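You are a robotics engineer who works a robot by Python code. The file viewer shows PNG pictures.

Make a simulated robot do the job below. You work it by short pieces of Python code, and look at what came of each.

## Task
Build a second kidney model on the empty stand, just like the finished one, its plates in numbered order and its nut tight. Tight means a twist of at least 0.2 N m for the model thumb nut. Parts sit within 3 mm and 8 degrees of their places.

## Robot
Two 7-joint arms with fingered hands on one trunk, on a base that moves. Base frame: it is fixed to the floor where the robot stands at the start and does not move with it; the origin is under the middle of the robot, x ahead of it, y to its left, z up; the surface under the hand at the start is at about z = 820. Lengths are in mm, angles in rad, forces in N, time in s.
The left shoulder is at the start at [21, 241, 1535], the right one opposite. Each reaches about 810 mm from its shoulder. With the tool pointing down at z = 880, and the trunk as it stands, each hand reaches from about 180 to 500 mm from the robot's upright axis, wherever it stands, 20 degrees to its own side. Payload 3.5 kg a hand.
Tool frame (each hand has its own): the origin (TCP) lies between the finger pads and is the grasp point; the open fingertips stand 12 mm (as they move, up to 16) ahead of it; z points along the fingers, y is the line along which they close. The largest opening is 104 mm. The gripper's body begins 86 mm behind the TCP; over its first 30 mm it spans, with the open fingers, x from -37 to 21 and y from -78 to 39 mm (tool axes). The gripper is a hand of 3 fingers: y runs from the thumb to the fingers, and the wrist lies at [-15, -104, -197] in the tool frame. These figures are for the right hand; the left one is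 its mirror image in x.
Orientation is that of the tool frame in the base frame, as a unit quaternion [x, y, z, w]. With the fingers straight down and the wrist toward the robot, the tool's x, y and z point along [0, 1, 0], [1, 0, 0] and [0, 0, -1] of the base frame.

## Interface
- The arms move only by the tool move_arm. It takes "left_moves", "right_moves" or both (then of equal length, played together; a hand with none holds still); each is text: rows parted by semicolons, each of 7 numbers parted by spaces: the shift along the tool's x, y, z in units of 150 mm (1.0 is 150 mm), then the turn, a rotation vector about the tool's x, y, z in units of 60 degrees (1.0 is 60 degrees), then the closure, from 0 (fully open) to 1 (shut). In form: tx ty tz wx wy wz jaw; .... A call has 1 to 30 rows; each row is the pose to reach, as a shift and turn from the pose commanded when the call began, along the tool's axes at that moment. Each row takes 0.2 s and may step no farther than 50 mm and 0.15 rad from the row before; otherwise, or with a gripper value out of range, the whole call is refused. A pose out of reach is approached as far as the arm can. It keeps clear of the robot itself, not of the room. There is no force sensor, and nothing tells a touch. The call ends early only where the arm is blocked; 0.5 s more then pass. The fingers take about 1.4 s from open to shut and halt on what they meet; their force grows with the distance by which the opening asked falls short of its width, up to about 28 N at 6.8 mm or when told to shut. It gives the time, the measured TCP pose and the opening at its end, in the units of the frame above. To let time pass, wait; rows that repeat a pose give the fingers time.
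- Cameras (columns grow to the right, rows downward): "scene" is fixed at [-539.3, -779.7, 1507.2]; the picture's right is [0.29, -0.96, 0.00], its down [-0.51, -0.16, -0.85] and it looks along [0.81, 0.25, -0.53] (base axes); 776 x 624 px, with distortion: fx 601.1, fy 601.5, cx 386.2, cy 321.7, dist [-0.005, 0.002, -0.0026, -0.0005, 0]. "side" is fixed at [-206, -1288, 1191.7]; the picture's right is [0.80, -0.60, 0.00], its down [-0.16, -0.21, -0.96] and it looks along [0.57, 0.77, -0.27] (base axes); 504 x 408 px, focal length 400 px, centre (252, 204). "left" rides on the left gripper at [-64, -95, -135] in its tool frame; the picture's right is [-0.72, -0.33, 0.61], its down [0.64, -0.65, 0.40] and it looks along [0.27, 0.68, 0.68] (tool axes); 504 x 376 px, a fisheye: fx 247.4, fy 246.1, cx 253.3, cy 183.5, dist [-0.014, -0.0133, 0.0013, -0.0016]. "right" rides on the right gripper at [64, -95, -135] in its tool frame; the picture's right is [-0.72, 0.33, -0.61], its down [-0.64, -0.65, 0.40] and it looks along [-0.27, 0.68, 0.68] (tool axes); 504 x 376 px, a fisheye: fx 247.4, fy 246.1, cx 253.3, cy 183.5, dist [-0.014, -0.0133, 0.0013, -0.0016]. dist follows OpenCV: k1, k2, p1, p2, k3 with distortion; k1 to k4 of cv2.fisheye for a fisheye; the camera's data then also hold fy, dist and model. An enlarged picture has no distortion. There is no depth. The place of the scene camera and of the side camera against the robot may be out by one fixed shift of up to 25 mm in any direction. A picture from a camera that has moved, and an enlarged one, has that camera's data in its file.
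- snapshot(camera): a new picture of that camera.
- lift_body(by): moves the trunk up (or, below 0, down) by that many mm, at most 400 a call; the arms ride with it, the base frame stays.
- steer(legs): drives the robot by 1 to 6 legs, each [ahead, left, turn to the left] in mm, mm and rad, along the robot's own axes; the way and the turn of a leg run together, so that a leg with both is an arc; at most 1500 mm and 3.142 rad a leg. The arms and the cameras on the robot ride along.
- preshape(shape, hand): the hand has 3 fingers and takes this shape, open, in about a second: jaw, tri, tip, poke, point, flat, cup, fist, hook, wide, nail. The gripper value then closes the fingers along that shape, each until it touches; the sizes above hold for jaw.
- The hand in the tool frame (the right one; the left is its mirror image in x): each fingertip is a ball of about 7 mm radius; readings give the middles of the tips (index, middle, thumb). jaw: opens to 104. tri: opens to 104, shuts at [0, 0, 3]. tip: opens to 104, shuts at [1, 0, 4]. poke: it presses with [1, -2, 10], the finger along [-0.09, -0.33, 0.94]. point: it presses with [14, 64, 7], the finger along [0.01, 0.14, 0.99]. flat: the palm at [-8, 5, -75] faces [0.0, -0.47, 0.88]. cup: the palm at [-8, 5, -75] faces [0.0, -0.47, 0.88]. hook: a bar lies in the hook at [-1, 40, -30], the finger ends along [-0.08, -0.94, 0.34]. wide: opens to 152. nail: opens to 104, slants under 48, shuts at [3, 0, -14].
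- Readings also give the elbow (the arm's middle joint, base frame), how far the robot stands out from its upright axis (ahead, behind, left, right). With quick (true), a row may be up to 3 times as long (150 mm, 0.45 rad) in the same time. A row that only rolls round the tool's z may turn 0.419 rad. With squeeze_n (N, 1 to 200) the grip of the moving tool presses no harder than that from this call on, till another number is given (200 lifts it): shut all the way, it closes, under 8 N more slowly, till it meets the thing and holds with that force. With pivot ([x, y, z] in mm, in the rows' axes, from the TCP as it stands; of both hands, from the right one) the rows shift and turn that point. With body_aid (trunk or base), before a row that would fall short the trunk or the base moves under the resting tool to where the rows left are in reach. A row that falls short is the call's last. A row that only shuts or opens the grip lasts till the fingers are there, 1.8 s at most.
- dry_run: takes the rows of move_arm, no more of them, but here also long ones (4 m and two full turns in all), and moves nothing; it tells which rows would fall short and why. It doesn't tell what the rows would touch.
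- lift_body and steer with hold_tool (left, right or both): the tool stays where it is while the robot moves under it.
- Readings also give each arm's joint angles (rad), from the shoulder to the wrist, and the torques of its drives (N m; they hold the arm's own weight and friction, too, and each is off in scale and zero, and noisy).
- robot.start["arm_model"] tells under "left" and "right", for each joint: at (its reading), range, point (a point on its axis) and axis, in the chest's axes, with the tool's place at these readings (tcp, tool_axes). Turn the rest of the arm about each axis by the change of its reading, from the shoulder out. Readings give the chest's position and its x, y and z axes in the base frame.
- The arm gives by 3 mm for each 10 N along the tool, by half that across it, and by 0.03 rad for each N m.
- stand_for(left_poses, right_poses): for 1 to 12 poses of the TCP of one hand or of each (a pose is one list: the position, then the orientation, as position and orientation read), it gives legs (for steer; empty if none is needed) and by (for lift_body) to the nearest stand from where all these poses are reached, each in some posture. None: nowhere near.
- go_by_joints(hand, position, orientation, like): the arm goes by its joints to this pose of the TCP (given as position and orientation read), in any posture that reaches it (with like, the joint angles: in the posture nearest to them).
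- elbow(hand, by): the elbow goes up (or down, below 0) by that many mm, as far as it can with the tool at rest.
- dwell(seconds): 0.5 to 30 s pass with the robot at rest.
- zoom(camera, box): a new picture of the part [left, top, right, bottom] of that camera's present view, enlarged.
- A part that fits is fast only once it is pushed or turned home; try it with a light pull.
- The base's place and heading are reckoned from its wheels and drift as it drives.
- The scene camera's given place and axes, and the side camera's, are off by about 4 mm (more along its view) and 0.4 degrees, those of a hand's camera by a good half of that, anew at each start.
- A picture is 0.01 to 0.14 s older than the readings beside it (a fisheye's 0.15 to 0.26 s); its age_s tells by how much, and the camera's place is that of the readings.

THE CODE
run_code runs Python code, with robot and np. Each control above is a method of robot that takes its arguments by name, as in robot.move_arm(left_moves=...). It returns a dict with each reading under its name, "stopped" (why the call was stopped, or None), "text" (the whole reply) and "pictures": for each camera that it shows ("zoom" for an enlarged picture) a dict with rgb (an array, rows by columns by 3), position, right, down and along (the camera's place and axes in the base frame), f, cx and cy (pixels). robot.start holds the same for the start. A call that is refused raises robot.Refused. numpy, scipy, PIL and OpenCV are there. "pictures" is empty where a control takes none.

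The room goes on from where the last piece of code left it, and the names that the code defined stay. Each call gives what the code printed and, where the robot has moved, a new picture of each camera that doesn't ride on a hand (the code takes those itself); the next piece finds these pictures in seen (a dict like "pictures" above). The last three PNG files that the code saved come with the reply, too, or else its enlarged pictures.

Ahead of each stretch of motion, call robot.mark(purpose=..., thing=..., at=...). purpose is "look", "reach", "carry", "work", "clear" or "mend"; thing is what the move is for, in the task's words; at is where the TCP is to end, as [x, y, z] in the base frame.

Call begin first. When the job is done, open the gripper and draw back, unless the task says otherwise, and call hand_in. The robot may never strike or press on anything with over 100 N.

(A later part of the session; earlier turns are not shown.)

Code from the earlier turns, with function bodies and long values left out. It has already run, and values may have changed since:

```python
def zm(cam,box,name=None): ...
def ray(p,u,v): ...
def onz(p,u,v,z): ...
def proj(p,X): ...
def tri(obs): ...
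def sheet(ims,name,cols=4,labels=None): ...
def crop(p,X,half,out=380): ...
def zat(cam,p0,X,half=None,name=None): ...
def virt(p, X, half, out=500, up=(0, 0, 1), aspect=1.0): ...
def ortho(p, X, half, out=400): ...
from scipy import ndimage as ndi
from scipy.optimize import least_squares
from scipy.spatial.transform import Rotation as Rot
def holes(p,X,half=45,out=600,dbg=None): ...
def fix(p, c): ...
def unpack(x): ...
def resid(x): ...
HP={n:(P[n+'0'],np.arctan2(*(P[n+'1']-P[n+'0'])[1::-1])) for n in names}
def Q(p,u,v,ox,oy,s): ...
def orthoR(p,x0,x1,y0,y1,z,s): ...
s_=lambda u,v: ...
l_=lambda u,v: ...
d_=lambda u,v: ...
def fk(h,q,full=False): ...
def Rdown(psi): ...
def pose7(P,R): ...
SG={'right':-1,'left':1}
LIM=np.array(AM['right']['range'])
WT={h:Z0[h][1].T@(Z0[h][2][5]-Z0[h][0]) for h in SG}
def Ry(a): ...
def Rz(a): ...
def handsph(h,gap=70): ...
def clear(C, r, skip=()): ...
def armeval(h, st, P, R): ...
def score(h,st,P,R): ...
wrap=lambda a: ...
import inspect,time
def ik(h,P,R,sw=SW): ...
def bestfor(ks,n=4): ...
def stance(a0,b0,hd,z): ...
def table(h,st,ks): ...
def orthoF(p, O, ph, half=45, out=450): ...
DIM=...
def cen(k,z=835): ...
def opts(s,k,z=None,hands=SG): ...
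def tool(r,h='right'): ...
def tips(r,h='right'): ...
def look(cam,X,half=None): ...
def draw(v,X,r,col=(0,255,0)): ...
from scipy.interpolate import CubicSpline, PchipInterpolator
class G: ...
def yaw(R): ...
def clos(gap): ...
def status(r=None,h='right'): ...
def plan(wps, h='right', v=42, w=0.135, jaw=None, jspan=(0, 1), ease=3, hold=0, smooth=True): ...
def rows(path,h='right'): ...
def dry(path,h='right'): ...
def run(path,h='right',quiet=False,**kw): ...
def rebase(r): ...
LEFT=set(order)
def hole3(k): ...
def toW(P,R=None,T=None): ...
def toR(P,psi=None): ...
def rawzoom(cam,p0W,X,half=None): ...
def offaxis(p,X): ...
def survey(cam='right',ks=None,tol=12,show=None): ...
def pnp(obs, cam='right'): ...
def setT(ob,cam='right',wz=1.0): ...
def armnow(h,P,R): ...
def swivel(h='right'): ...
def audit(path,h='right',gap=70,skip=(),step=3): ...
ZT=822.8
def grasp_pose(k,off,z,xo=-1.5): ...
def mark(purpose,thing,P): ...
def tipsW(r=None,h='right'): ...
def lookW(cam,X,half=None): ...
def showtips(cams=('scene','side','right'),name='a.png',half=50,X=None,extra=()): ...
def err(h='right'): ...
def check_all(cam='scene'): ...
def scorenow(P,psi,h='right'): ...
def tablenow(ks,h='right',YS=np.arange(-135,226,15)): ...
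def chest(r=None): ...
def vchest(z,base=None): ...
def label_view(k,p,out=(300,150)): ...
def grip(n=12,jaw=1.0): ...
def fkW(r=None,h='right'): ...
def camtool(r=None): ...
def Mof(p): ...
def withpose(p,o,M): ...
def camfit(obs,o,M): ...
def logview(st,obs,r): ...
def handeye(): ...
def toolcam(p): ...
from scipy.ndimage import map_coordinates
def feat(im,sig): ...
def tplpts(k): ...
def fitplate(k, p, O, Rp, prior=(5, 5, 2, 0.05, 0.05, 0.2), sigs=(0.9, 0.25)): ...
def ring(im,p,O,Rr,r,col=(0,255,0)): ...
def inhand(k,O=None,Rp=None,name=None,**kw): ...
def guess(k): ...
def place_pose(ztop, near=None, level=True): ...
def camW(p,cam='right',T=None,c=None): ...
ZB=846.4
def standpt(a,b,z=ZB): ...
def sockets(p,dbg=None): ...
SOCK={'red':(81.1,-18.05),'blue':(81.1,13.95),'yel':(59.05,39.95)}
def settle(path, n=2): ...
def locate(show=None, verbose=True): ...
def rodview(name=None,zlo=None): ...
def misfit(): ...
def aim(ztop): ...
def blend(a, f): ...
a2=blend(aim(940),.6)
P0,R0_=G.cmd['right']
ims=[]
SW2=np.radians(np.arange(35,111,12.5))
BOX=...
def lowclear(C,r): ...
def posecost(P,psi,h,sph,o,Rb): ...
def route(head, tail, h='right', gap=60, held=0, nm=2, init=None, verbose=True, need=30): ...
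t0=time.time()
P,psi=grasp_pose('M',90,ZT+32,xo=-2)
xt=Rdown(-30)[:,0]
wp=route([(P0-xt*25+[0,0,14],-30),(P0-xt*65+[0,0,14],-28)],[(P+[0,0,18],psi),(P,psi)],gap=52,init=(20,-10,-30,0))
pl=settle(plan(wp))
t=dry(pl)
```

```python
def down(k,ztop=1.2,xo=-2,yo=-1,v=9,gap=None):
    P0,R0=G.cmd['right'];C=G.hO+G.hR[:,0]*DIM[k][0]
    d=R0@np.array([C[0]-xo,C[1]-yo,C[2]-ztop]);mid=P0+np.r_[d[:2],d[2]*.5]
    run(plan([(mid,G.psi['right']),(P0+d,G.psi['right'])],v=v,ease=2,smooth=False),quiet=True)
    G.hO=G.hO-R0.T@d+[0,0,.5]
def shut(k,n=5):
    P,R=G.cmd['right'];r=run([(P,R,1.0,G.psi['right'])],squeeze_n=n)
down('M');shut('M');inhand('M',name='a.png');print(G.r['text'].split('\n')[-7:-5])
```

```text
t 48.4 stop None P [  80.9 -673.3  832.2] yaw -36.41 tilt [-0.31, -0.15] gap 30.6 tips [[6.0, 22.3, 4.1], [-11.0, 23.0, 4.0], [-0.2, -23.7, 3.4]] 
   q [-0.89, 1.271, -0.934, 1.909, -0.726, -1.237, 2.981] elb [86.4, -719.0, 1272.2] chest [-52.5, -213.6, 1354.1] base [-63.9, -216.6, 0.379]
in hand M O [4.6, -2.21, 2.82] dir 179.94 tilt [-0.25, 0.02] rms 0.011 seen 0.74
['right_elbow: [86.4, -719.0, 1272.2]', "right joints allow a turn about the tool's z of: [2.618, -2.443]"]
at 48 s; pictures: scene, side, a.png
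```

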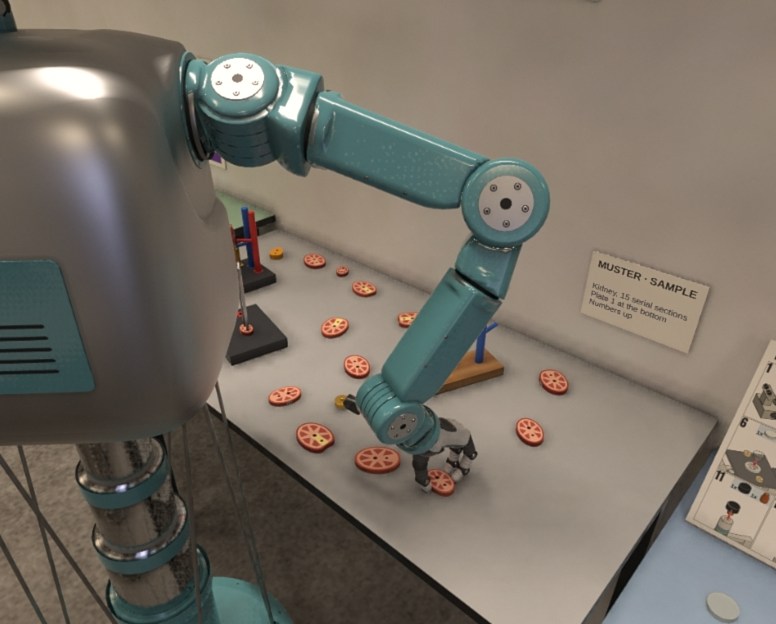

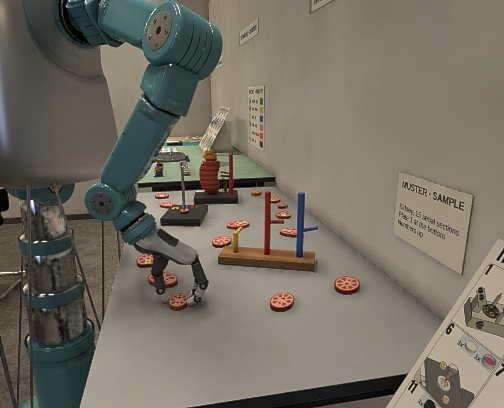

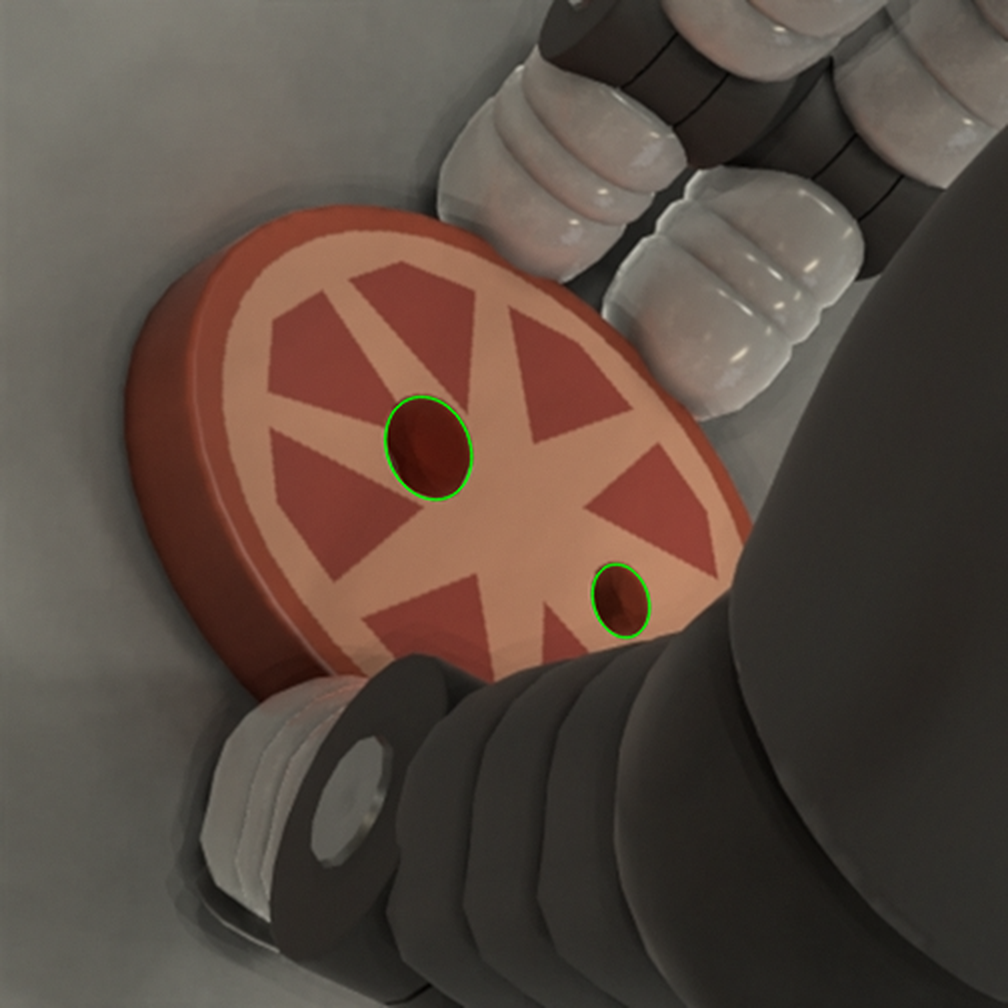

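```python
print(fkW()[0],G.cmd['right'][0]);LEFT.discard('M');locate();print(G.Pw,G.Pw+G.Rw@G.hO,HP['M'][0])
ims=[]
for k in ['K','L']:
    p=lookW('right',cen(k,828),40)
    if p is not None: ims.append(label_view(k,withpose(p,G.pw['position'],Mof(G.pw))))
if ims: sheet(ims,'b.png',2)
showtips(half=35,cams=('scene','side'))
hv=place_pose(1023.0,near=141);print(hv);P0=G.cmd['right'][0];ps=G.psi['right']
wp=route([(P0+[0,0,12],ps),(P0+[0,0,32],ps+3)],[(hv[0]+[0,-22,14],hv[1]-5,hv[2]),hv],gap=36,held=26)
pl=settle(plan(wp));audit(pl,gap=36,step=3);print(len(pl),dry(pl))
```

```text
[  80.1 -673.6  832.6] [  82.7 -673.9  832.3]
 cam off [-0.83, 2.12, 0.87] [-0.18, 0.16, -0.07] rms 0.022 sd [0.18, 0.25, 0.42] ['L', 'N', 'O']
[  76.  -674.1  834.7] [  77.  -669.1  831.8] [  78.2 -669.9  831.7]
(array([ 323.4, -208.1, 1024.6]), 141.4373131950992, array([ 0.2, -0.1]))
route [[203.0, -557.0, 903.0, 36.0], [253.0, -409.0, 982.0, 88.0]] min d 284 hand 21 low 21 body 146 margin 0.13 arm 149 max d 375
swivel now 170.0
0 [  83. -674.  846.] psi -36 hand 188 d 372 | limits ok (-20.0, 95.0) clear ok (-20.0, 95.0)
3 [ 110. -654.  871.] psi -16 hand 147 d 356 | limits ok (-30.0, 90.0) clear ok (-30.0, 90.0)
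6 [ 157. -616.  880.] psi 5 hand 85 d 347 | limits ok (-25.0, 85.0) clear ok (-25.0, 85.0)
9 [ 192. -573.  896.] psi 28 hand 43 d 336 | limits ok (-5.0, 85.0) clear ok (-5.0, 85.0)
12 [ 218. -521.  921.] psi 51 hand 51 d 317 | limits ok (5.0, 170.0) clear ok (5.0, 170.0)
15 [ 238. -456.  959.] psi 73 hand 96 d 290 | limits ok (15.0, 160.0) clear ok (15.0, 160.0)
18 [ 263. -383.  993.] psi 96 hand 133 d 290 | limits ok (25.0, 105.0) clear ok (25.0, 105.0)
21 [ 295. -301. 1020.] psi 118 hand 56 d 335 | limits ok (30.0, 120.0) clear ok (30.0, 120.0)
24 [ 323. -219. 1033.] psi 139 hand 21 d 407 | limits ok (30.0, 130.0) clear ok (30.0, 130.0)
27 [ 323. -208. 1025.] psi 141 hand 16 d 417 | limits ok (30.0, 130.0) clear ok (30.0, 130.0)
28 [ 323. -208. 1025.] psi 141 hand 16 d 417 | limits ok (30.0, 130.0) clear ok (30.0, 130.0)
29 right hand would fall short: row 21, 22, 23, 24, 25, 26, 27, 28, 29 (row 21: joint 2, 7 at its end (1 is at the shoulder); short by 20.0 mm and 0.087 rad; another posture of the arm reaches the last pose; with body_aid the robot looks for a place from which the rows are in reach)
right fingertips at the last pose, as now bent (base frame): [[302.0, -199.0, 1021.0], [311.0, -185.0, 1021.0], [341.0, -223.0, 1022.0]]
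at 48 s; pictures: scene, side, b.png, a.png
```

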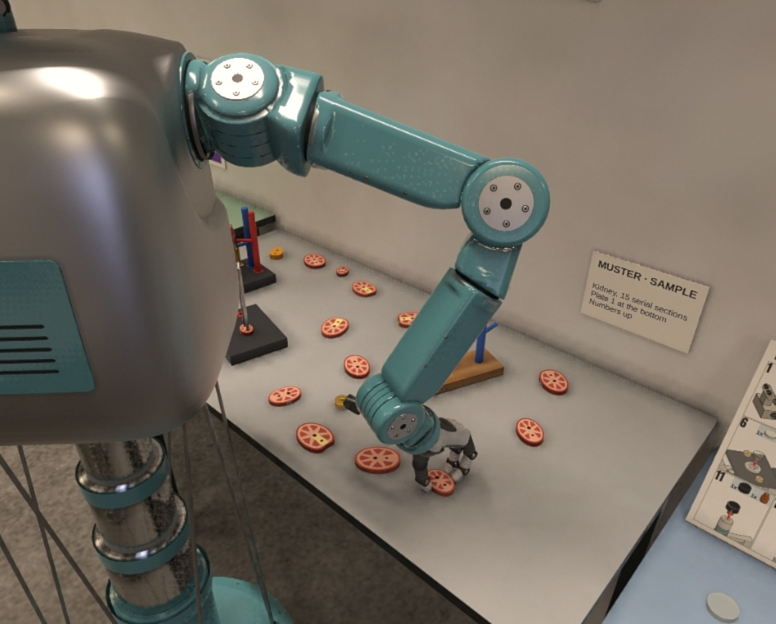

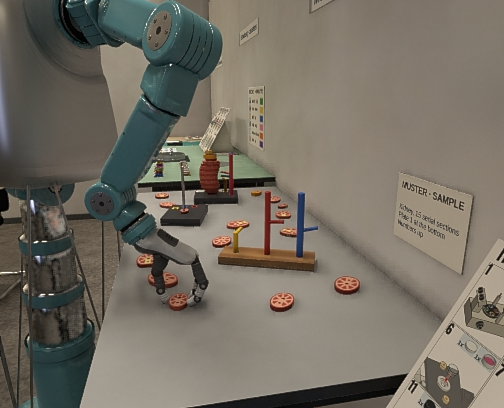

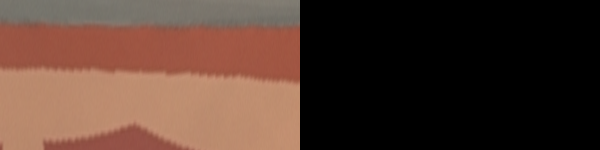

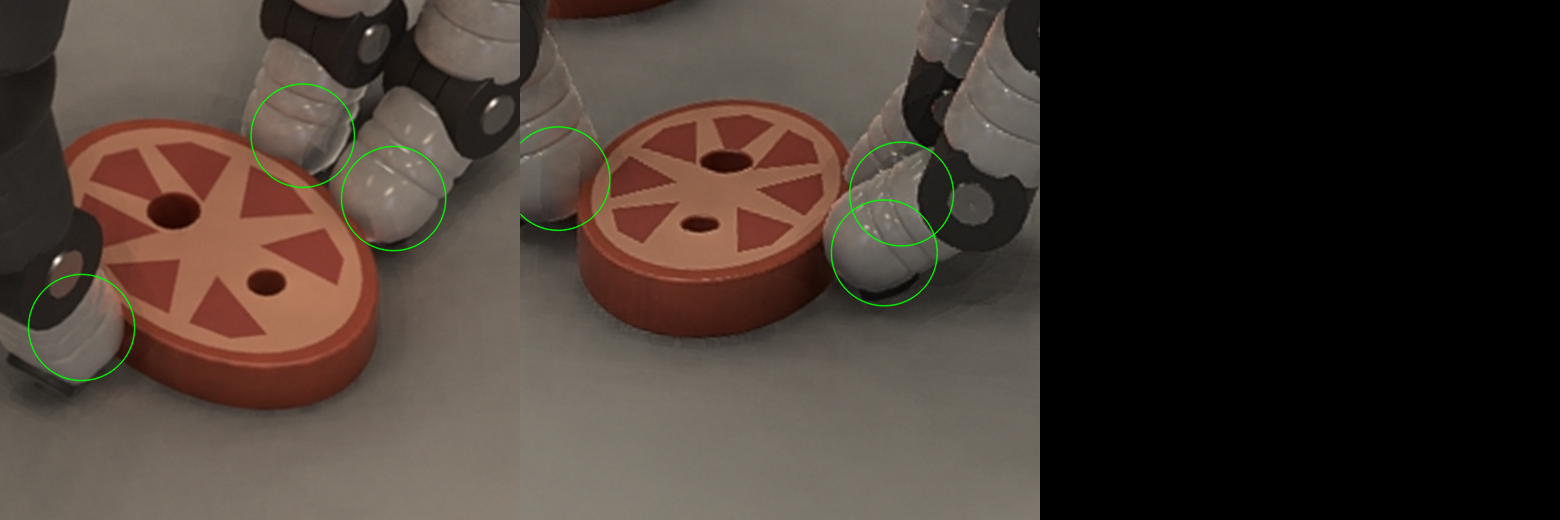

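```python
def pathmin(path,h='right',gap=50,held=0,skip_ends=3):
    c,r=handsph(h,gap)
    if held: c=np.r_[c,[[held-6,0,6],[-held+6,0,6]]];r=np.r_[r,8,8]
    o,Rb=chest();e=np.array([posecost(P,psi,h,(c,r),o,Rb) for P,R,j,psi in path]);m=e[skip_ends:-skip_ends-2]
    return 'd %d..%d hand %d low %d body %d margin %.2f arm %d'%((e[:,0].min(),e[:,0].max())+tuple(m.min(0)[1:]))
head=[(P0+[0,0,12],ps),(P0+[4,6,32],ps)];tail=[(hv[0]+[4,-24,14],hv[1]-7,hv[2]),hv]
cands=[[([200,-540,885],-25),([300,-420,905],0),([370,-340,985],55),([355,-275,1035],105)],
 [([200,-540,885],-10),([300,-420,910],25),([350,-340,995],70),([345,-275,1035],110)],
 [([200,-540,885],0),([285,-430,920],40),([325,-345,1000],80),([335,-275,1035],113)],
 [([200,-540,885],10),([270,-440,930],52),([305,-350,1005],88),([325,-275,1035],118)]]
for cd in cands:
    pl=settle(plan(head+cd+tail));print(len(pl),pathmin(pl,gap=36,held=26),dry(pl)[:170])
```

```text
33 d 280..418 hand 20 low 32 body 87 margin 0.10 arm 158 every row is in reach
right fingertips at the last pose, as now bent (base frame): [[302.0, -199.0, 1021.0], [311.0, -185.0, 1021.0], [341.0, -223.0, 1022.0]]
30 d 287..418 hand 20 low 32 body 89 margin 0.10 arm 165 every row is in reach
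right fingertips at the last pose, as now bent (base frame): [[302.0, -199.0, 1021.0], [311.0, -185.0, 1021.0], [341.0, -223.0, 1022.0]]
30 d 293..418 hand 20 low 31 body 96 margin 0.11 arm 152 every row is in reach
right fingertips at the last pose, as now bent (base frame): [[302.0, -199.0, 1021.0], [311.0, -185.0, 1021.0], [341.0, -223.0, 1022.0]]
29 d 292..418 hand 20 low 31 body 108 margin 0.11 arm 145 right hand would fall short: row 25, 26, 27, 28, 29 (row 25: joint 1, 2 at its end (1 is at the shoulder); short by 7.0 mm and 0.035 rad; another posture of the arm reach
at 48 s; pictures: scene, side
```

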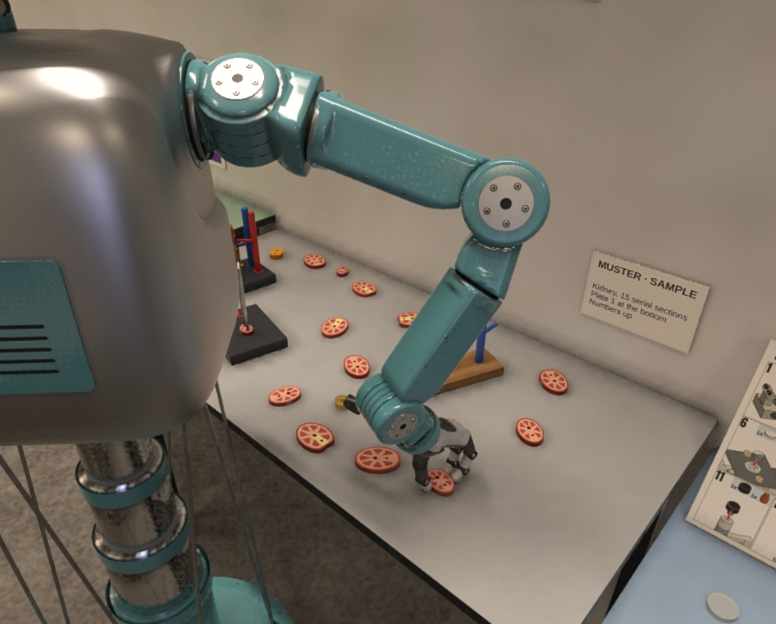

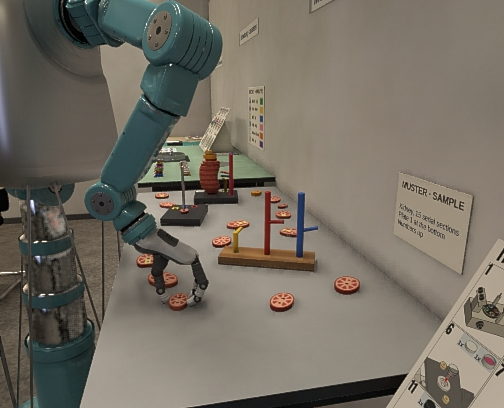

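```python
P0,R0_=G.cmd['right']
run([(P0-[0,0,2.6],R0_,1.0,ps)]*2,squeeze_n=1)
shut('M');inhand('M')
```

```text
t 49.3 stop None P [  81.4 -673.4  832.2] yaw -36.41 tilt [-0.26, -0.26] gap 28.9 tips [[6.0, 22.3, 4.1], [-10.9, 22.1, 4.6], [0.5, -26.2, 3.2]] 
   q [-0.89, 1.271, -0.934, 1.908, -0.728, -1.236, 2.985] elb [86.4, -719.0, 1272.2] chest [-52.6, -213.2, 1354.2] base [-63.9, -216.6, 0.379]
t 49.8 stop None P [  81.4 -673.2  832.1] yaw -36.25 tilt [-0.2, -0.36] gap 28.9 tips [[6.0, 22.3, 4.1], [-10.9, 22.1, 4.6], [0.5, -26.2, 3.2]] 
   q [-0.89, 1.271, -0.934, 1.908, -0.728, -1.236, 2.983] elb [86.4, -719.0, 1272.2] chest [-52.6, -213.1, 1354.1] base [-63.9, -216.6, 0.379]
in hand M O [4.65, -1.02, 2.2] dir 179.63 tilt [-0.16, 0.07] rms 0.012 seen 0.75
at 50 s; pictures: scene, side, 387_zoom.png
```

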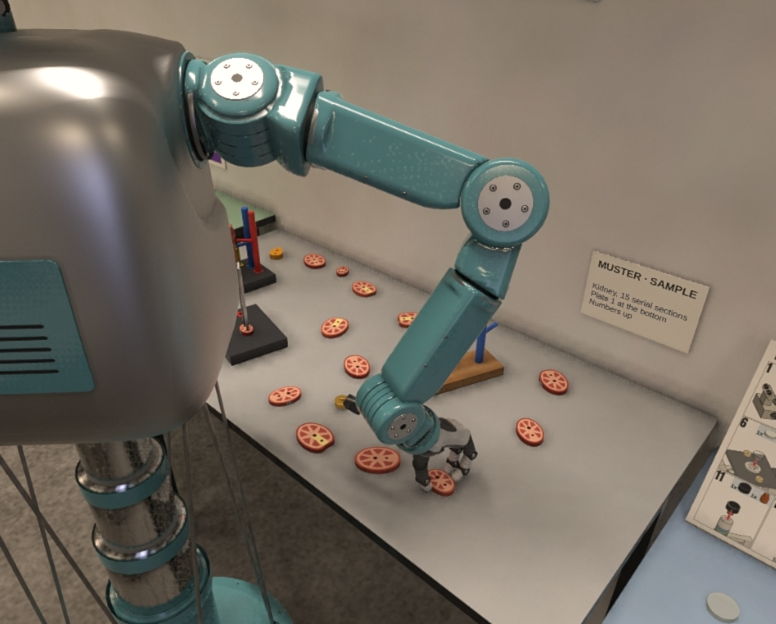

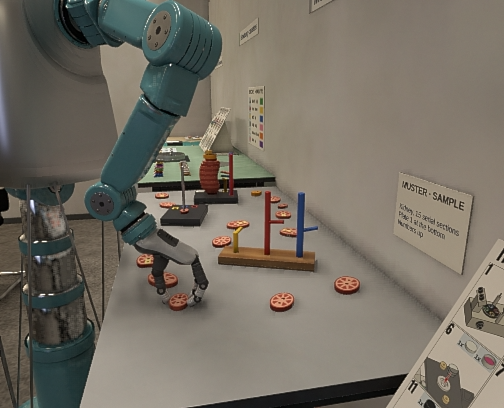

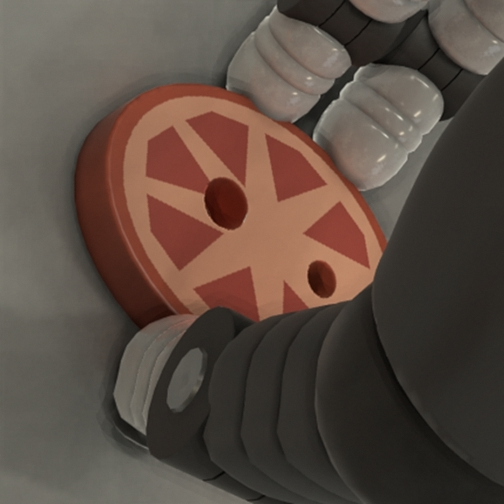

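```python
def lift(k,dz=26):
    P0,R0=G.cmd['right'];run(plan([(P0+[0,0,dz],G.psi['right'])],v=12,ease=2),quiet=True);inhand(k)
    print(' gap',G.r['right_finger_gap'],G.r['right_fingertips'])
    assert G.hO[2]<3.6 and np.degrees(np.hypot(*G.hR[:2,2]))<4,'bad seat'
def hover(k):
    inhand(k);locate();misfit();sheet([G.him,rodview()],'a.png',2)
mark('carry','plate 2',hv[0]-[0,0,82])
lift('M');hv=place_pose(1023.0,near=141);print(hv)
pl=settle(plan([([125,-630,878],-26)]+cands[1]+[(hv[0]+[4,-24,14],hv[1]-7,hv[2]),hv]));t=dry(pl);print(len(pl),pathmin(pl,gap=36,held=26),t[:150])
assert t.startswith('every');run(pl);print(swivel());hover('M')
```

```text
in hand M O [4.67, -0.83, 2.13] dir -179.54 tilt [1.0, 0.82] rms 0.018 seen 0.75
 gap 30.5 [[6.0, 22.3, 4.1], [-10.9, 22.1, 4.6], [0.5, -26.2, 3.2]]
(array([ 324.5, -208.9, 1023.8]), 141.95507062610264, array([-0.3,  1.3]))
30 d 286..418 hand 20 low 35 body 88 margin 0.15 arm 165 every row is in reach
right fingertips at the last pose, as now bent (base frame): [[303.0, -200.0, 1020.0], [313.0, -186.0, 1020.0], [343.0, -224.0, 
t 57.5 stop None P [ 324.5 -208.7 1022.4] yaw 141.94 tilt [-1.49, -0.34] gap 28.6 tips [[6.0, 22.3, 4.1], [-10.9, 22.1, 4.6], [0.5, -26.2, 3.2]] 
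   q [0.904, 0.679, -1.025, 1.717, 1.681, -1.485, -1.225] elb [303.3, -514.0, 1200.3] chest [-51.7, -213.9, 1350.8] base [-63.9, -216.6, 0.379]
65.0
in hand M O [4.25, -0.96, 3.21] dir 179.95 tilt [-0.48, -0.72] rms 0.015 seen 0.72
 sockets off {'red': (0.23, 0.13), 'blue': (0.23, 0.08)}
 cam off [-0.58, -0.36, -0.56] [-0.07, 0.31, -0.36] rms 0.013 sd [0.6, 0.16, 0.2] ['A', 'J', 'blue', 'red']
 big hole off [-0.26, 0.24] top z 1021.4 yaw off 0.17 tilt [1.73, -1.73]
at 57 s; pictures: scene, side, a.png
```

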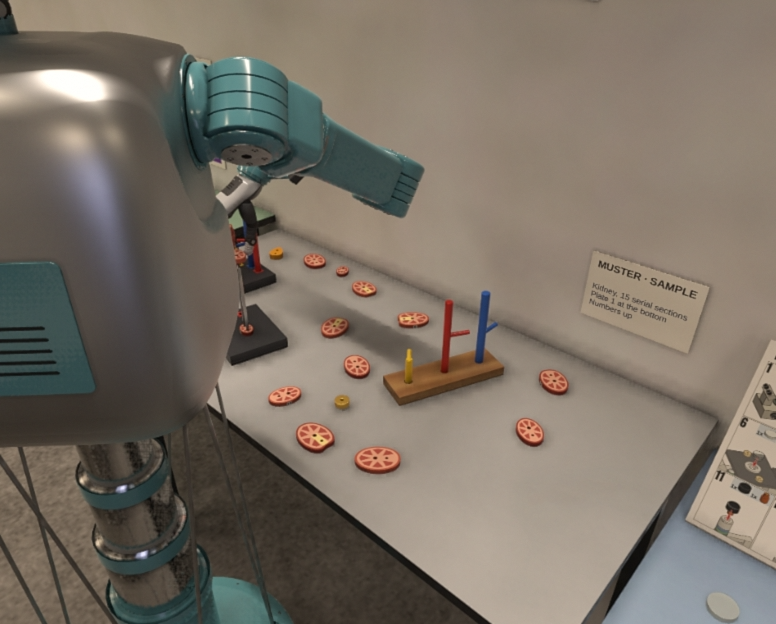

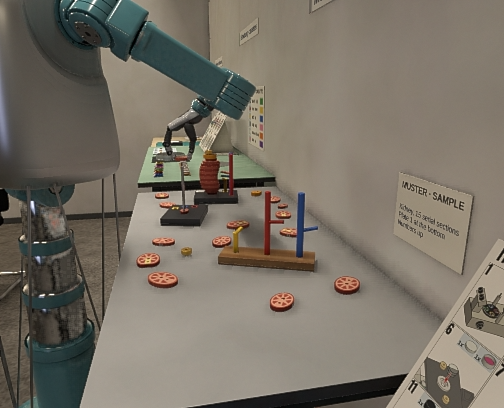

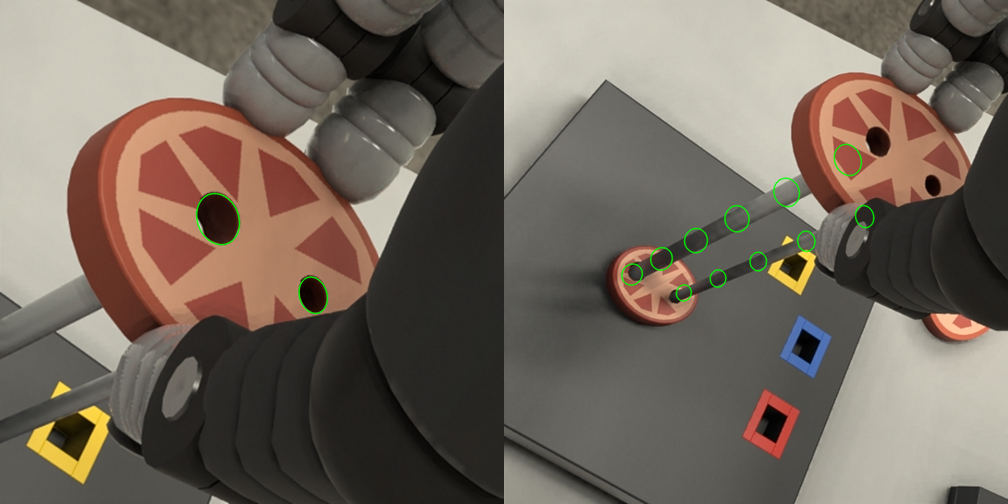

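```python
G.stack=1;G.held='M'
def sample(p,X):
    q=proj(p,X.reshape(-1,3));H,W=p['rgb'].shape[:2]
    ok=(q[:,0]>1)&(q[:,0]<W-2)&(q[:,1]>1)&(q[:,1]<H-2)
    v=np.stack([map_coordinates(p['rgb'][...,c].astype(np.float32),[q[:,1],q[:,0]],order=1) for c in range(3)],-1)
    return v.reshape(X.shape),ok.all()
def hidden(X,o,M):
    # is X behind the held part or the thumb?
    Rw=M@G.cM.T;Pw=o-Rw@G.ct;d=(X-o)/np.linalg.norm(X-o)
    if G.held:
        O=Pw+Rw@G.hO;Rp=Rw@G.hR;c,L,W=DIM[G.held]
        for dz in (0,-5,-10,-14):
            t=((O+dz*Rp[:,2]-o)@Rp[:,2])/(d@Rp[:,2]);y=Rp.T@(o+t*d-O)
            if t<np.linalg.norm(X-o) and ((y[0]-c)/(L+6))**2+(y[1]/(W+6))**2<1: return True
    tp=np.array(G.r['right_fingertips'])
    for Y,r in [(tp[2],15),(tp[2]+[0,-7,-20],16),(tp[2]+[0,-14,-45],19),(tp[2]+[0,-18,-70],24),(tp[0],13),(tp[1],13)]:
        v=Pw+Rw@Y-o
        if np.linalg.norm(np.cross(v,d))<r and v@d<np.linalg.norm(X-o): return True
    return False
def rodobs(p0,o,M):
    z=zat('right',withpose(p0,o,M),standpt(9,0,min(985,(ZB+9*G.stack+995)/2+15)),60)
    if z is None: return []
    z=withpose(z,o,M);out=[];ss=np.arange(-7,7.01,.05)
    for a,zt,r in [(0,988,3.0),(18,987,2.0)]:
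        for h in np.arange(zt,ZB+9*G.stack+5,-6.):
            X=standpt(a,0,h)
            if hidden(X,o,M): continue
            N=np.cross([0,0,1],X-o);N/=np.linalg.norm(N)
            v,ok=sample(z,X+ss[:,None,None]*N+np.linspace(-2.5,2.5,11)[None,:,None]*np.array([0,0,1.]))
            if not ok: continue
            g=np.linalg.norm(ndi.gaussian_filter1d(v.mean(1),3,axis=0,order=1),axis=1)*20;n=int(round(r/.05))
            sc=np.sqrt(g[:-2*n]*g[2*n:]);s2=ss[n:-n];sc[abs(s2)>2.2]=0;i=np.argmax(sc)
            if sc[i]>14: out.append((X,M.T@(X+s2[i]*N-o),s2[i],a))
    return out
def camfit(obs,o,M,lines=()):
    def pose(c): return o+c[:3],Rot.from_rotvec(c[3:]).as_matrix()@M
    def f(c):
        oo,MM=pose(c);r=[]
        for k,X,z,uv,_ in obs:
            d=MM@np.array([(uv[0]-z['cx'])/z['f'],(uv[1]-z['cy'])/z['f'],1]);d/=np.linalg.norm(d);r+=list(np.cross(d,X-oo)/0.07)
        for X,dc,_,_ in lines:
            n=np.cross(MM@dc,[0,0,1]);r.append(n@(X-oo)/np.linalg.norm(n)/0.2)
        return np.r_[r,c[:3]/2.0,c[3:]/0.004]
    s=least_squares(f,np.zeros(6),x_scale=[1,1,1,.003,.003,.003],loss='soft_l1')
    return pose(s.x)+(np.sqrt(np.mean(f(s.x)[:-6]**2))*0.07,np.sqrt(np.diag(np.linalg.inv(s.jac.T@s.jac))))
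def locate(show=None,verbose=True,rods=True):
    obs=survey(show=show);p0=robot.snapshot(camera='right')['pictures']['right'];pw=camW(p0);o,M=pw['position'],Mof(pw);e=0;sd=np.zeros(6)
    if obs: o,M,e,sd=camfit(obs,o,M)
    pw2=withpose(p0,o,M);so={};ln=[]
    z=zat('right',pw2,standpt(72,8),48) if offaxis(pw2,standpt(72,8))<55 else None
    if z is not None:
        zs=withpose(z,o,M);so=sockets(zs);zz={a:b for a,b in z.items() if a!='rgb'}
        if verbose: print(' sockets off',{n:(round(v[0]-SOCK[n][0],2),round(v[1]-SOCK[n][1],2)) for n,v in so.items()})
        obs=obs+[(n,standpt(*SOCK[n]),zz,proj(zs,standpt(v[0],v[1])),None) for n,v in so.items()]
    if rods and offaxis(pw2,standpt(9,0,950))<50:
        ln=rodobs(p0,o,M)
        if verbose: print(' rods off',[np.round(np.median([l[2] for l in ln if l[3]==a] or [np.nan]),2) for a in (0,18)],len(ln))
    if obs or ln: o,M,e,sd=camfit(obs,pw['position'],Mof(pw),ln)
    if verbose: print(' cam off',(o-pw['position']).round(2).tolist(),np.degrees(Rot.from_matrix(M@Mof(pw).T).as_rotvec()).round(2).tolist(),'rms %.3f'%e,'sd',sd[:3].round(2).tolist(),sorted({x[0] for x in obs}))
    G.Rw=M@G.cM.T;G.Pw=o-G.Rw@G.ct;G.pw=withpose(p0,o,M);G.so=so;G.nobs=len(obs)
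locate();O,Rp=misfit()
def scenecheck(k,O,Rp,cam='scene'):
    p=look(cam,O);o,Rr,e,fr=fitplate(k,p,O,Rp,prior=(1.5,1.5,.25,.01,.01,.03),sigs=(0.7,0.4))
    U=Rz(np.radians(G.phi));print(' ',cam,'big hole off',(U.T@(o-np.r_[G.rod[:2],0])).round(2).tolist(),'rms %.3f seen %.2f'%(e,fr))
    v=virt(p,O-[0,0,10],40,out=504);ring(v['rgb'],v,o,Rr,3.5);ring(v['rgb'],v,o+18*Rr[:,0],Rr,2.5);ring(v['rgb'],v,G.rod,np.eye(3),2,(0,255,255));return v['rgb']
ims=[scenecheck('M',O,Rp)]
p=lookW('right',cen('K',828),30)
if p is not None: ims.append(label_view('K',withpose(p,G.pw['position'],Mof(G.pw)),(504,252)))
sheet(ims,'a.png',2)
```

```text
sockets off {'red': (0.2, 0.15), 'blue': (0.17, 0.11)}
 rods off [-0.2, -0.15] 31
 cam off [-1.39, -0.26, -0.36] [-0.1, 0.18, -0.37] rms 0.020 sd [0.18, 0.15, 0.14] ['A', 'J', 'blue', 'red']
 big hole off [-0.53, 0.63] top z 1021.5 yaw off 0.16 tilt [1.67, -1.62]
  scene big hole off [2.74, -0.47, 1020.52] rms 0.040 seen 0.54
at 57 s; pictures: a.png
```

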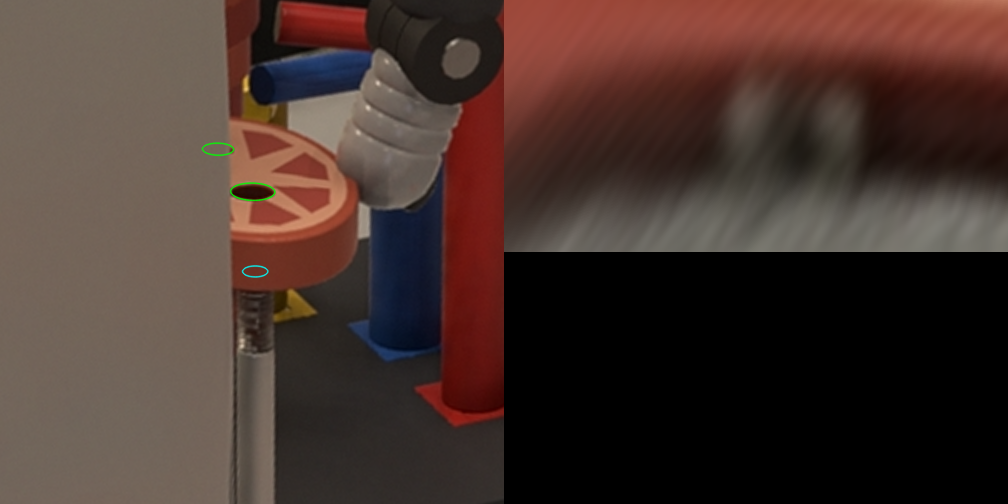

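```python
def engage(k,f=.8,z=1012.5):
    O=G.Pw+G.Rw@G.hO
    a1=blend(aim(max(O[2]-1.5,1018.5)),f);a2=blend(aim(z),f)
    pl=plan([a1],v=6,w=0.05,ease=1);c=(G.cmd['right'],G.psi['right']);G.cmd['right']=pl[-1][:2];G.psi['right']=pl[-1][3]
    pl+=plan([a2],v=4,ease=1,hold=2);G.cmd['right'],G.psi['right']=c
    run(pl,quiet=True);hover(k)
engage('M')
```

```text
in hand M O [4.27, -1.1, 3.01] dir 179.96 tilt [-0.44, -0.71] rms 0.016 seen 0.71
 sockets off {'red': (0.82, 0.28), 'blue': (0.71, 0.25)}
 rods off [-0.4, -0.3] 30
 cam off [-0.45, -1.73, -0.67] [0.27, 0.13, -0.21] rms 0.016 sd [0.18, 0.15, 0.14] ['A', 'J', 'blue', 'red']
 big hole off [-0.17, -1.06] top z 1013.0 yaw off 0.18 tilt [-0.02, -0.5]
at 59 s; pictures: scene, side, a.png
```

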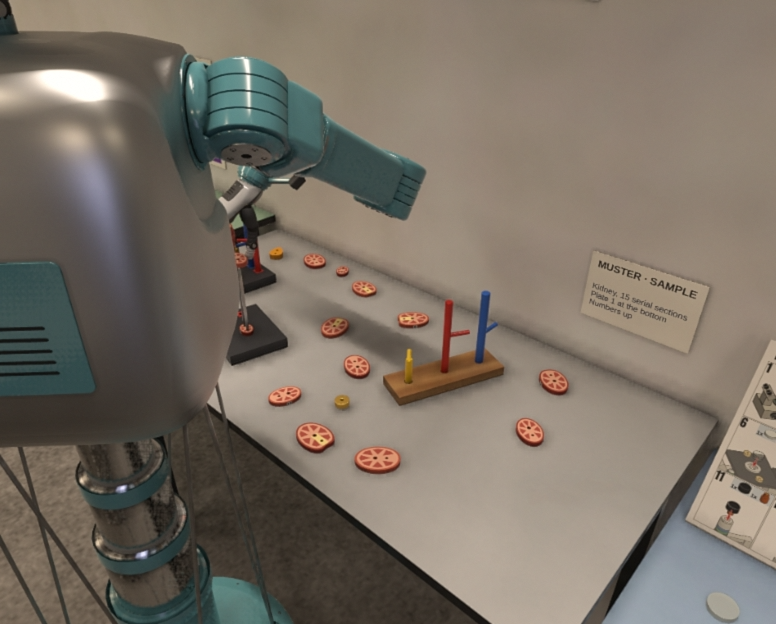

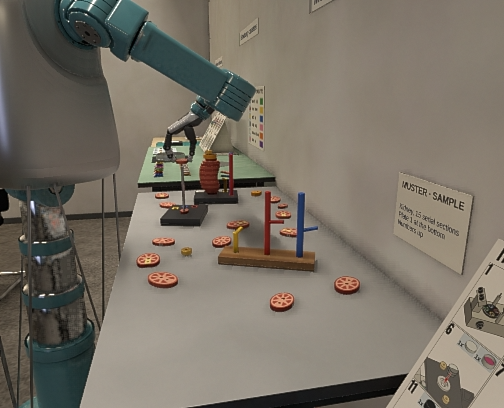

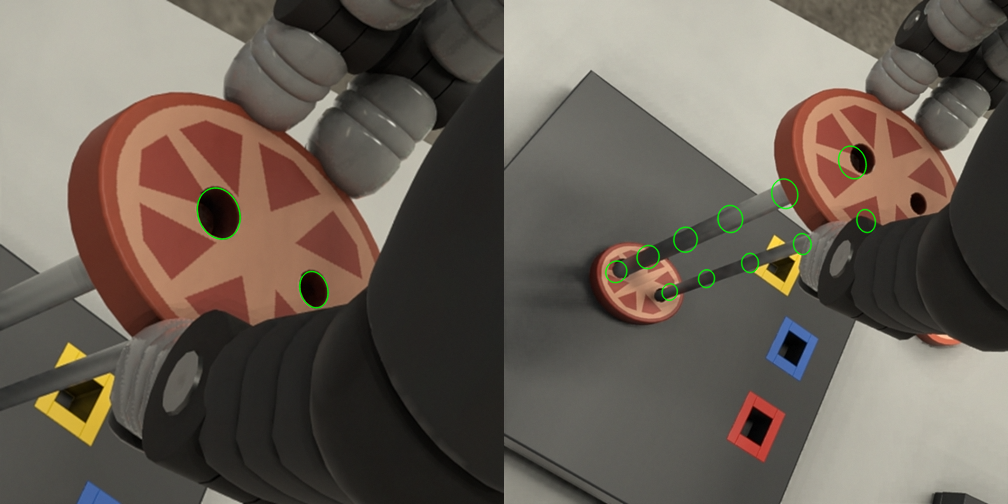

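```python
def aimpos(ztop,f=1.0,fy=0.0):
    # sideways correction only (and part of the turn), keeping the wrist's tilt
    P0,R0=G.cmd['right'];t0=np.degrees(Rot.from_matrix(R0@Rdown(G.psi['right']).T).as_rotvec()[:2])
    O=G.Pw+G.Rw@G.hO;Rp=G.Rw@G.hR;a=-fy*wrap(np.degrees(np.arctan2(Rp[1,0],Rp[0,0]))-G.phi)
    O2=G.Pw+Rz(np.radians(a))@(O-G.Pw);d=np.r_[f*(G.rod[:2]-O2[:2]),ztop-O2[2]]
    return P0+Rz(-G.T[3])@d,G.psi['right']+a,t0
def chain(segs):
    c=(G.cmd['right'],G.psi['right'],G.jaw['right']);pl=[]
    for wps,kw in segs:
        pl+=plan(wps,**kw);G.cmd['right']=pl[-1][:2];G.psi['right']=pl[-1][3];G.jaw['right']=pl[-1][2]
    G.cmd['right'],G.psi['right'],G.jaw['right']=c;return pl
def slide(k,zend,f=.6):
    pl=chain([([aimpos(1003,f,.5)],dict(v=6,ease=1)),([aimpos(988,f,.5)],dict(v=8,ease=1)),([aimpos(zend+5,f,.5)],dict(v=15,ease=1)),([aimpos(zend,f,.5)],dict(v=6,ease=1))])
    run(pl,quiet=True);inhand(k)
    X=standpt(5,0,min(985,zend+20));sheet([G.him,virt(lookW('side',X),X,60,out=504)['rgb']],'a.png',2)
slide('M',941)
```

```text
in hand M O [4.29, -1.38, 2.97] dir 179.99 tilt [0.97, -1.26] rms 0.037 seen 0.64
at 61 s; pictures: scene, side, a.png
```

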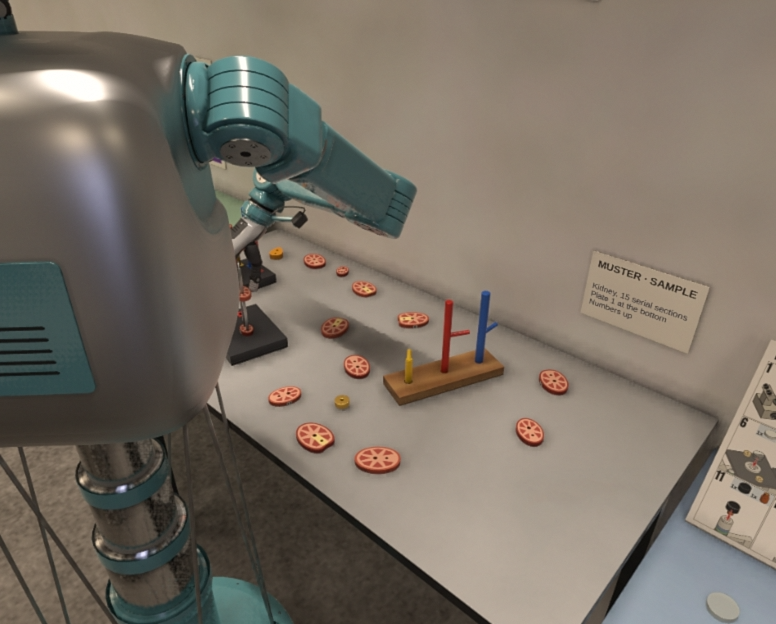

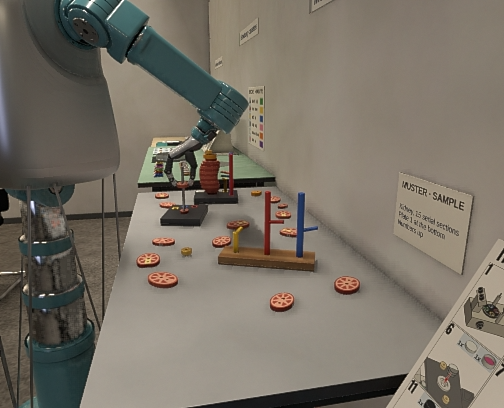

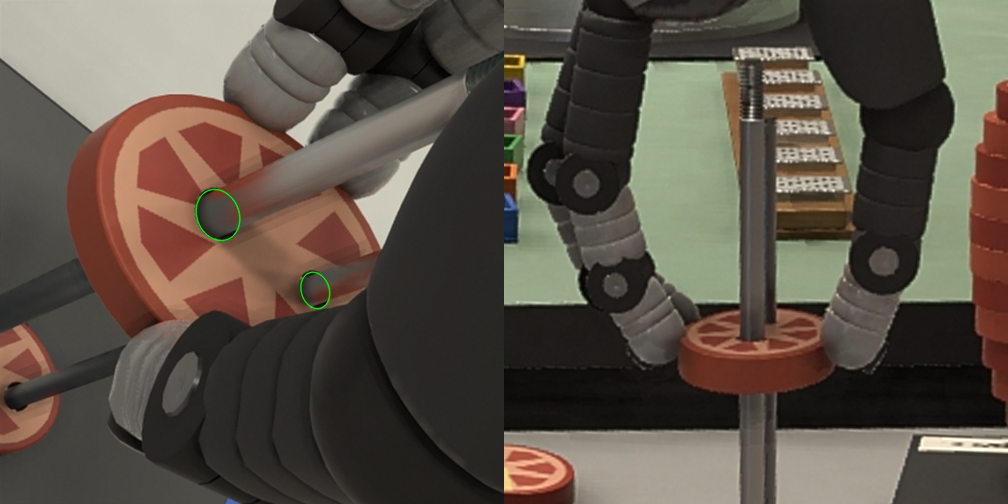

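```python
def release(n,gap):
    P0,R0=G.cmd['right'];mark('clear','plate %d'%n if n<16 else 'cap',P0)
    run([(P0,R0,clos(gap),G.psi['right'])],quiet=True);G.held=None;G.stack=n
def stackview(name='a.png'):
    ims=[];X=standpt(4,0,ZB+4.5*G.stack+5)
    for cam in ['side','left']:
        p=lookW(cam,X)
        if p is not None: ims.append(virt(p,X,max(50,5*G.stack+15),out=504)['rgb'])
    sheet(ims,name,2)
_pc=posecost
def posecost(P,psi,h,sph,o,Rb):
    e=list(_pc(P,psi,h,sph,o,Rb));W=Rb.T@(P+Rdown(psi)@WT[h]-o)-[20,240.5*SG[h],0]
    e[3]=min(e[3],np.hypot(W[0],W[1])-110)
    return tuple(e)
def exitway(side,dist=62,up=14):
    P0,R0=G.cmd['right'];xt=R0[:,0]*side;xt[2]=0;ps=G.psi['right']
    return [(P0+xt*dist*.4+[0,0,up*.8],ps),(P0+xt*dist+[0,0,up],ps)]
release(2,58);stackview()
P,psi=grasp_pose('N',90,ZT+32,xo=-2);psi=wrap(psi);print(P,psi)
wp=route(exitway(1),[(P+[0,0,16],psi),(P,psi)],gap=58,init=(20,-10,0,0))
pl=settle(plan(wp));audit(pl,gap=58,step=3);print(len(pl),pathmin(pl,gap=58),dry(pl)[:170])
```

```text
[ 235.8 -787.2  853.5] -62.57105289247086
route [[264.0, -447.0, 944.0, 72.0], [244.0, -596.0, 939.0, 4.0]] min d 294 hand 29 low 38 body 95 margin 0.36 arm 134 max d 387
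swivel now 65.0
0 [ 317. -218.  950.] psi 141 hand 12 d 436 | limits ok (20.0, 130.0) clear ok (20.0, 130.0)
3 [ 281. -296.  955.] psi 132 hand 55 d 370 | limits ok (25.0, 125.0) clear ok (25.0, 125.0)
6 [ 276. -350.  950.] psi 109 hand 90 d 337 | limits ok (20.0, 120.0) clear ok (20.0, 120.0)
9 [ 269. -411.  946.] psi 86 hand 107 d 315 | limits ok (15.0, 115.0) clear ok (15.0, 115.0)
12 [ 262. -467.  943.] psi 63 hand 67 d 304 | limits ok (5.0, 155.0) clear ok (5.0, 155.0)
15 [ 254. -516.  942.] psi 40 hand 56 d 297 | limits ok (-5.0, 170.0) clear ok (-5.0, 170.0)
18 [ 247. -563.  940.] psi 17 hand 30 d 294 | limits ok (-20.0, 80.0) clear ok (-20.0, 80.0)
21 [ 243. -619.  936.] psi -5 hand 31 d 302 | limits ok (-30.0, 80.0) clear ok (-30.0, 80.0)
24 [ 239. -682.  917.] psi -28 hand 65 d 330 | limits ok (-30.0, 85.0) clear ok (-30.0, 85.0)
27 [ 237. -750.  894.] psi -50 hand 82 d 373 | limits ok (-30.0, 90.0) clear ok (-30.0, 90.0)
30 [ 236. -787.  856.] psi -62 hand 68 d 419 | limits ok (-30.0, 105.0) clear ok (-30.0, 105.0)
33 [ 236. -787.  854.] psi -62 hand 68 d 420 | limits ok (-30.0, 105.0) clear ok (-30.0, 105.0)
34 d 294..437 hand 29 low 42 body 95 margin 0.36 arm 134 every row is in reach
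right fingertips at the last pose, as now bent (base frame): [[256.0, -816.0, 849.0], [241.0, -824.0, 849.0], [217.0, -754.0, 850.0]]
at 62 s; pictures: scene, side, a.png
```

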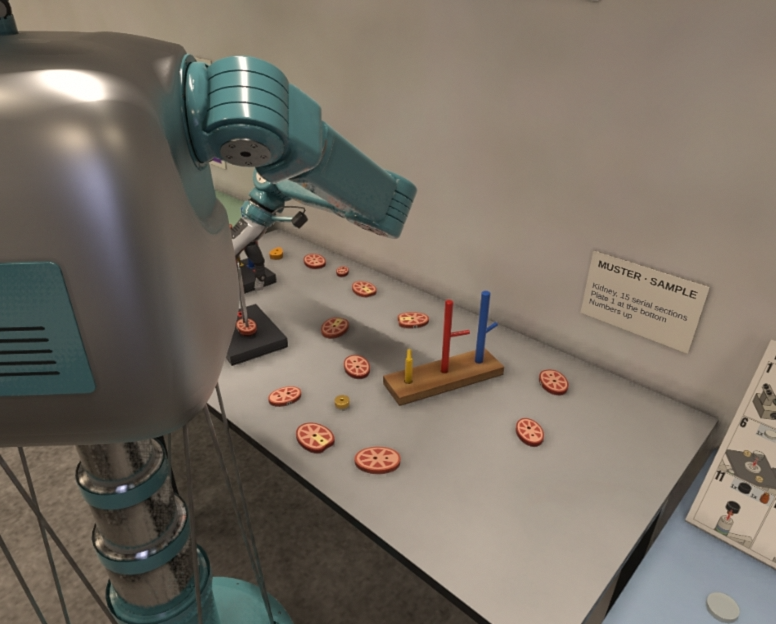

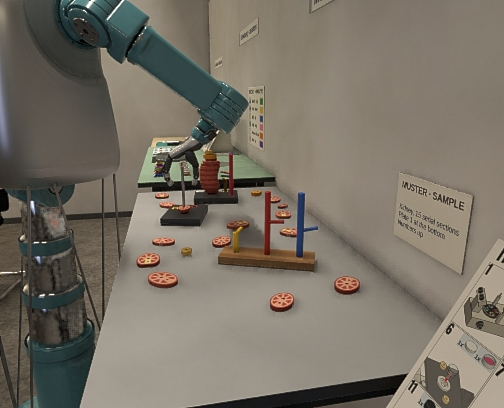

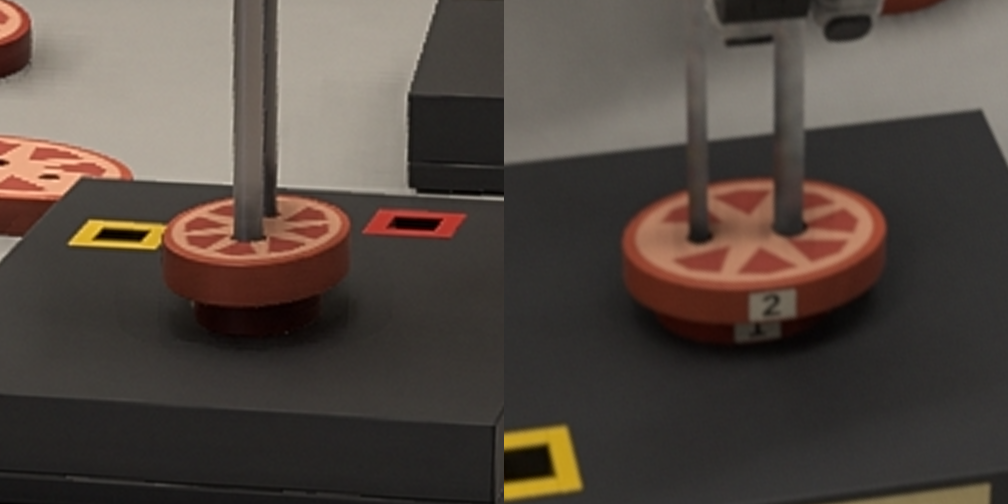

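```python
ims=[]
p0=robot.snapshot(camera='right')['pictures']['right'];pw=camW(p0)
for k in ['K','A']:
    P_,ph=HP[k];X=cen(k,827)+DIM[k][2]*np.array([-np.sin(ph),np.cos(ph),0]);print(k,proj(pw,X),offaxis(pw,X))
    z=zat('right',pw,X,9)
    if z is not None: ims.append(virt(camW(z),X,14,out=400)['rgb'])
if ims: sheet(ims,'b.png',2)
_plan=plan
def plan(wps,**kw):
    kw.setdefault('w',0.147);kw.setdefault('v',44);return _plan(wps,**kw)
pl=settle(plan(wp));print(len(pl))
def go(pl,thing,purpose='reach',at=None):
    t=dry(pl);assert t.startswith('every'),t
    mark(purpose,thing,pl[-1][0] if at is None else at)
    if len(pl)>30 and len(pl)<=33: run(pl[:len(pl)-30],quiet=True);pl=pl[-30:]
    run(pl);print('swivel',swivel())
go(pl,'plate 3',at=P-[0,0,22])
guess('N');print('expected',G.hO);inhand('N',name='a.png');locate(rods=False);print(G.Pw,G.Rw.T@(HP['N'][0]-G.Pw))
```

```text
K [ 4.  88.3] 64.4492643416964
A [345.2 286. ] 32.155015417724606
32
t 70.0 stop None P [ 232.8 -787.5  853.6] yaw -62.46 tilt [-0.17, 0.2] gap 57.9 tips [[6.0, 35.3, 3.8], [-11.0, 36.2, 4.1], [-0.3, -36.8, 2.7]] 
   q [-0.421, 0.079, 1.1, 1.719, 0.147, -0.984, 0.51] elb [-36.7, -521.4, 1076.8] chest [-51.5, -213.4, 1351.9] base [-63.9, -216.6, 0.379]
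swivel 35.0
expected [ 3.4 -0.  23.1]
in hand N O [5.47, 1.55, 22.66] dir -179.73 tilt [0.07, -0.15] rms 0.010 seen 0.98
 cam off [-2.58, 0.48, -0.05] [0.07, 0.12, 0.2] rms 0.013 sd [0.73, 0.62, 0.64] ['N', 'O']
[ 226.6 -790.3  854.6] [ 5.4  1.7 23. ]
at 70 s; pictures: scene, side, b.png, a.png
```

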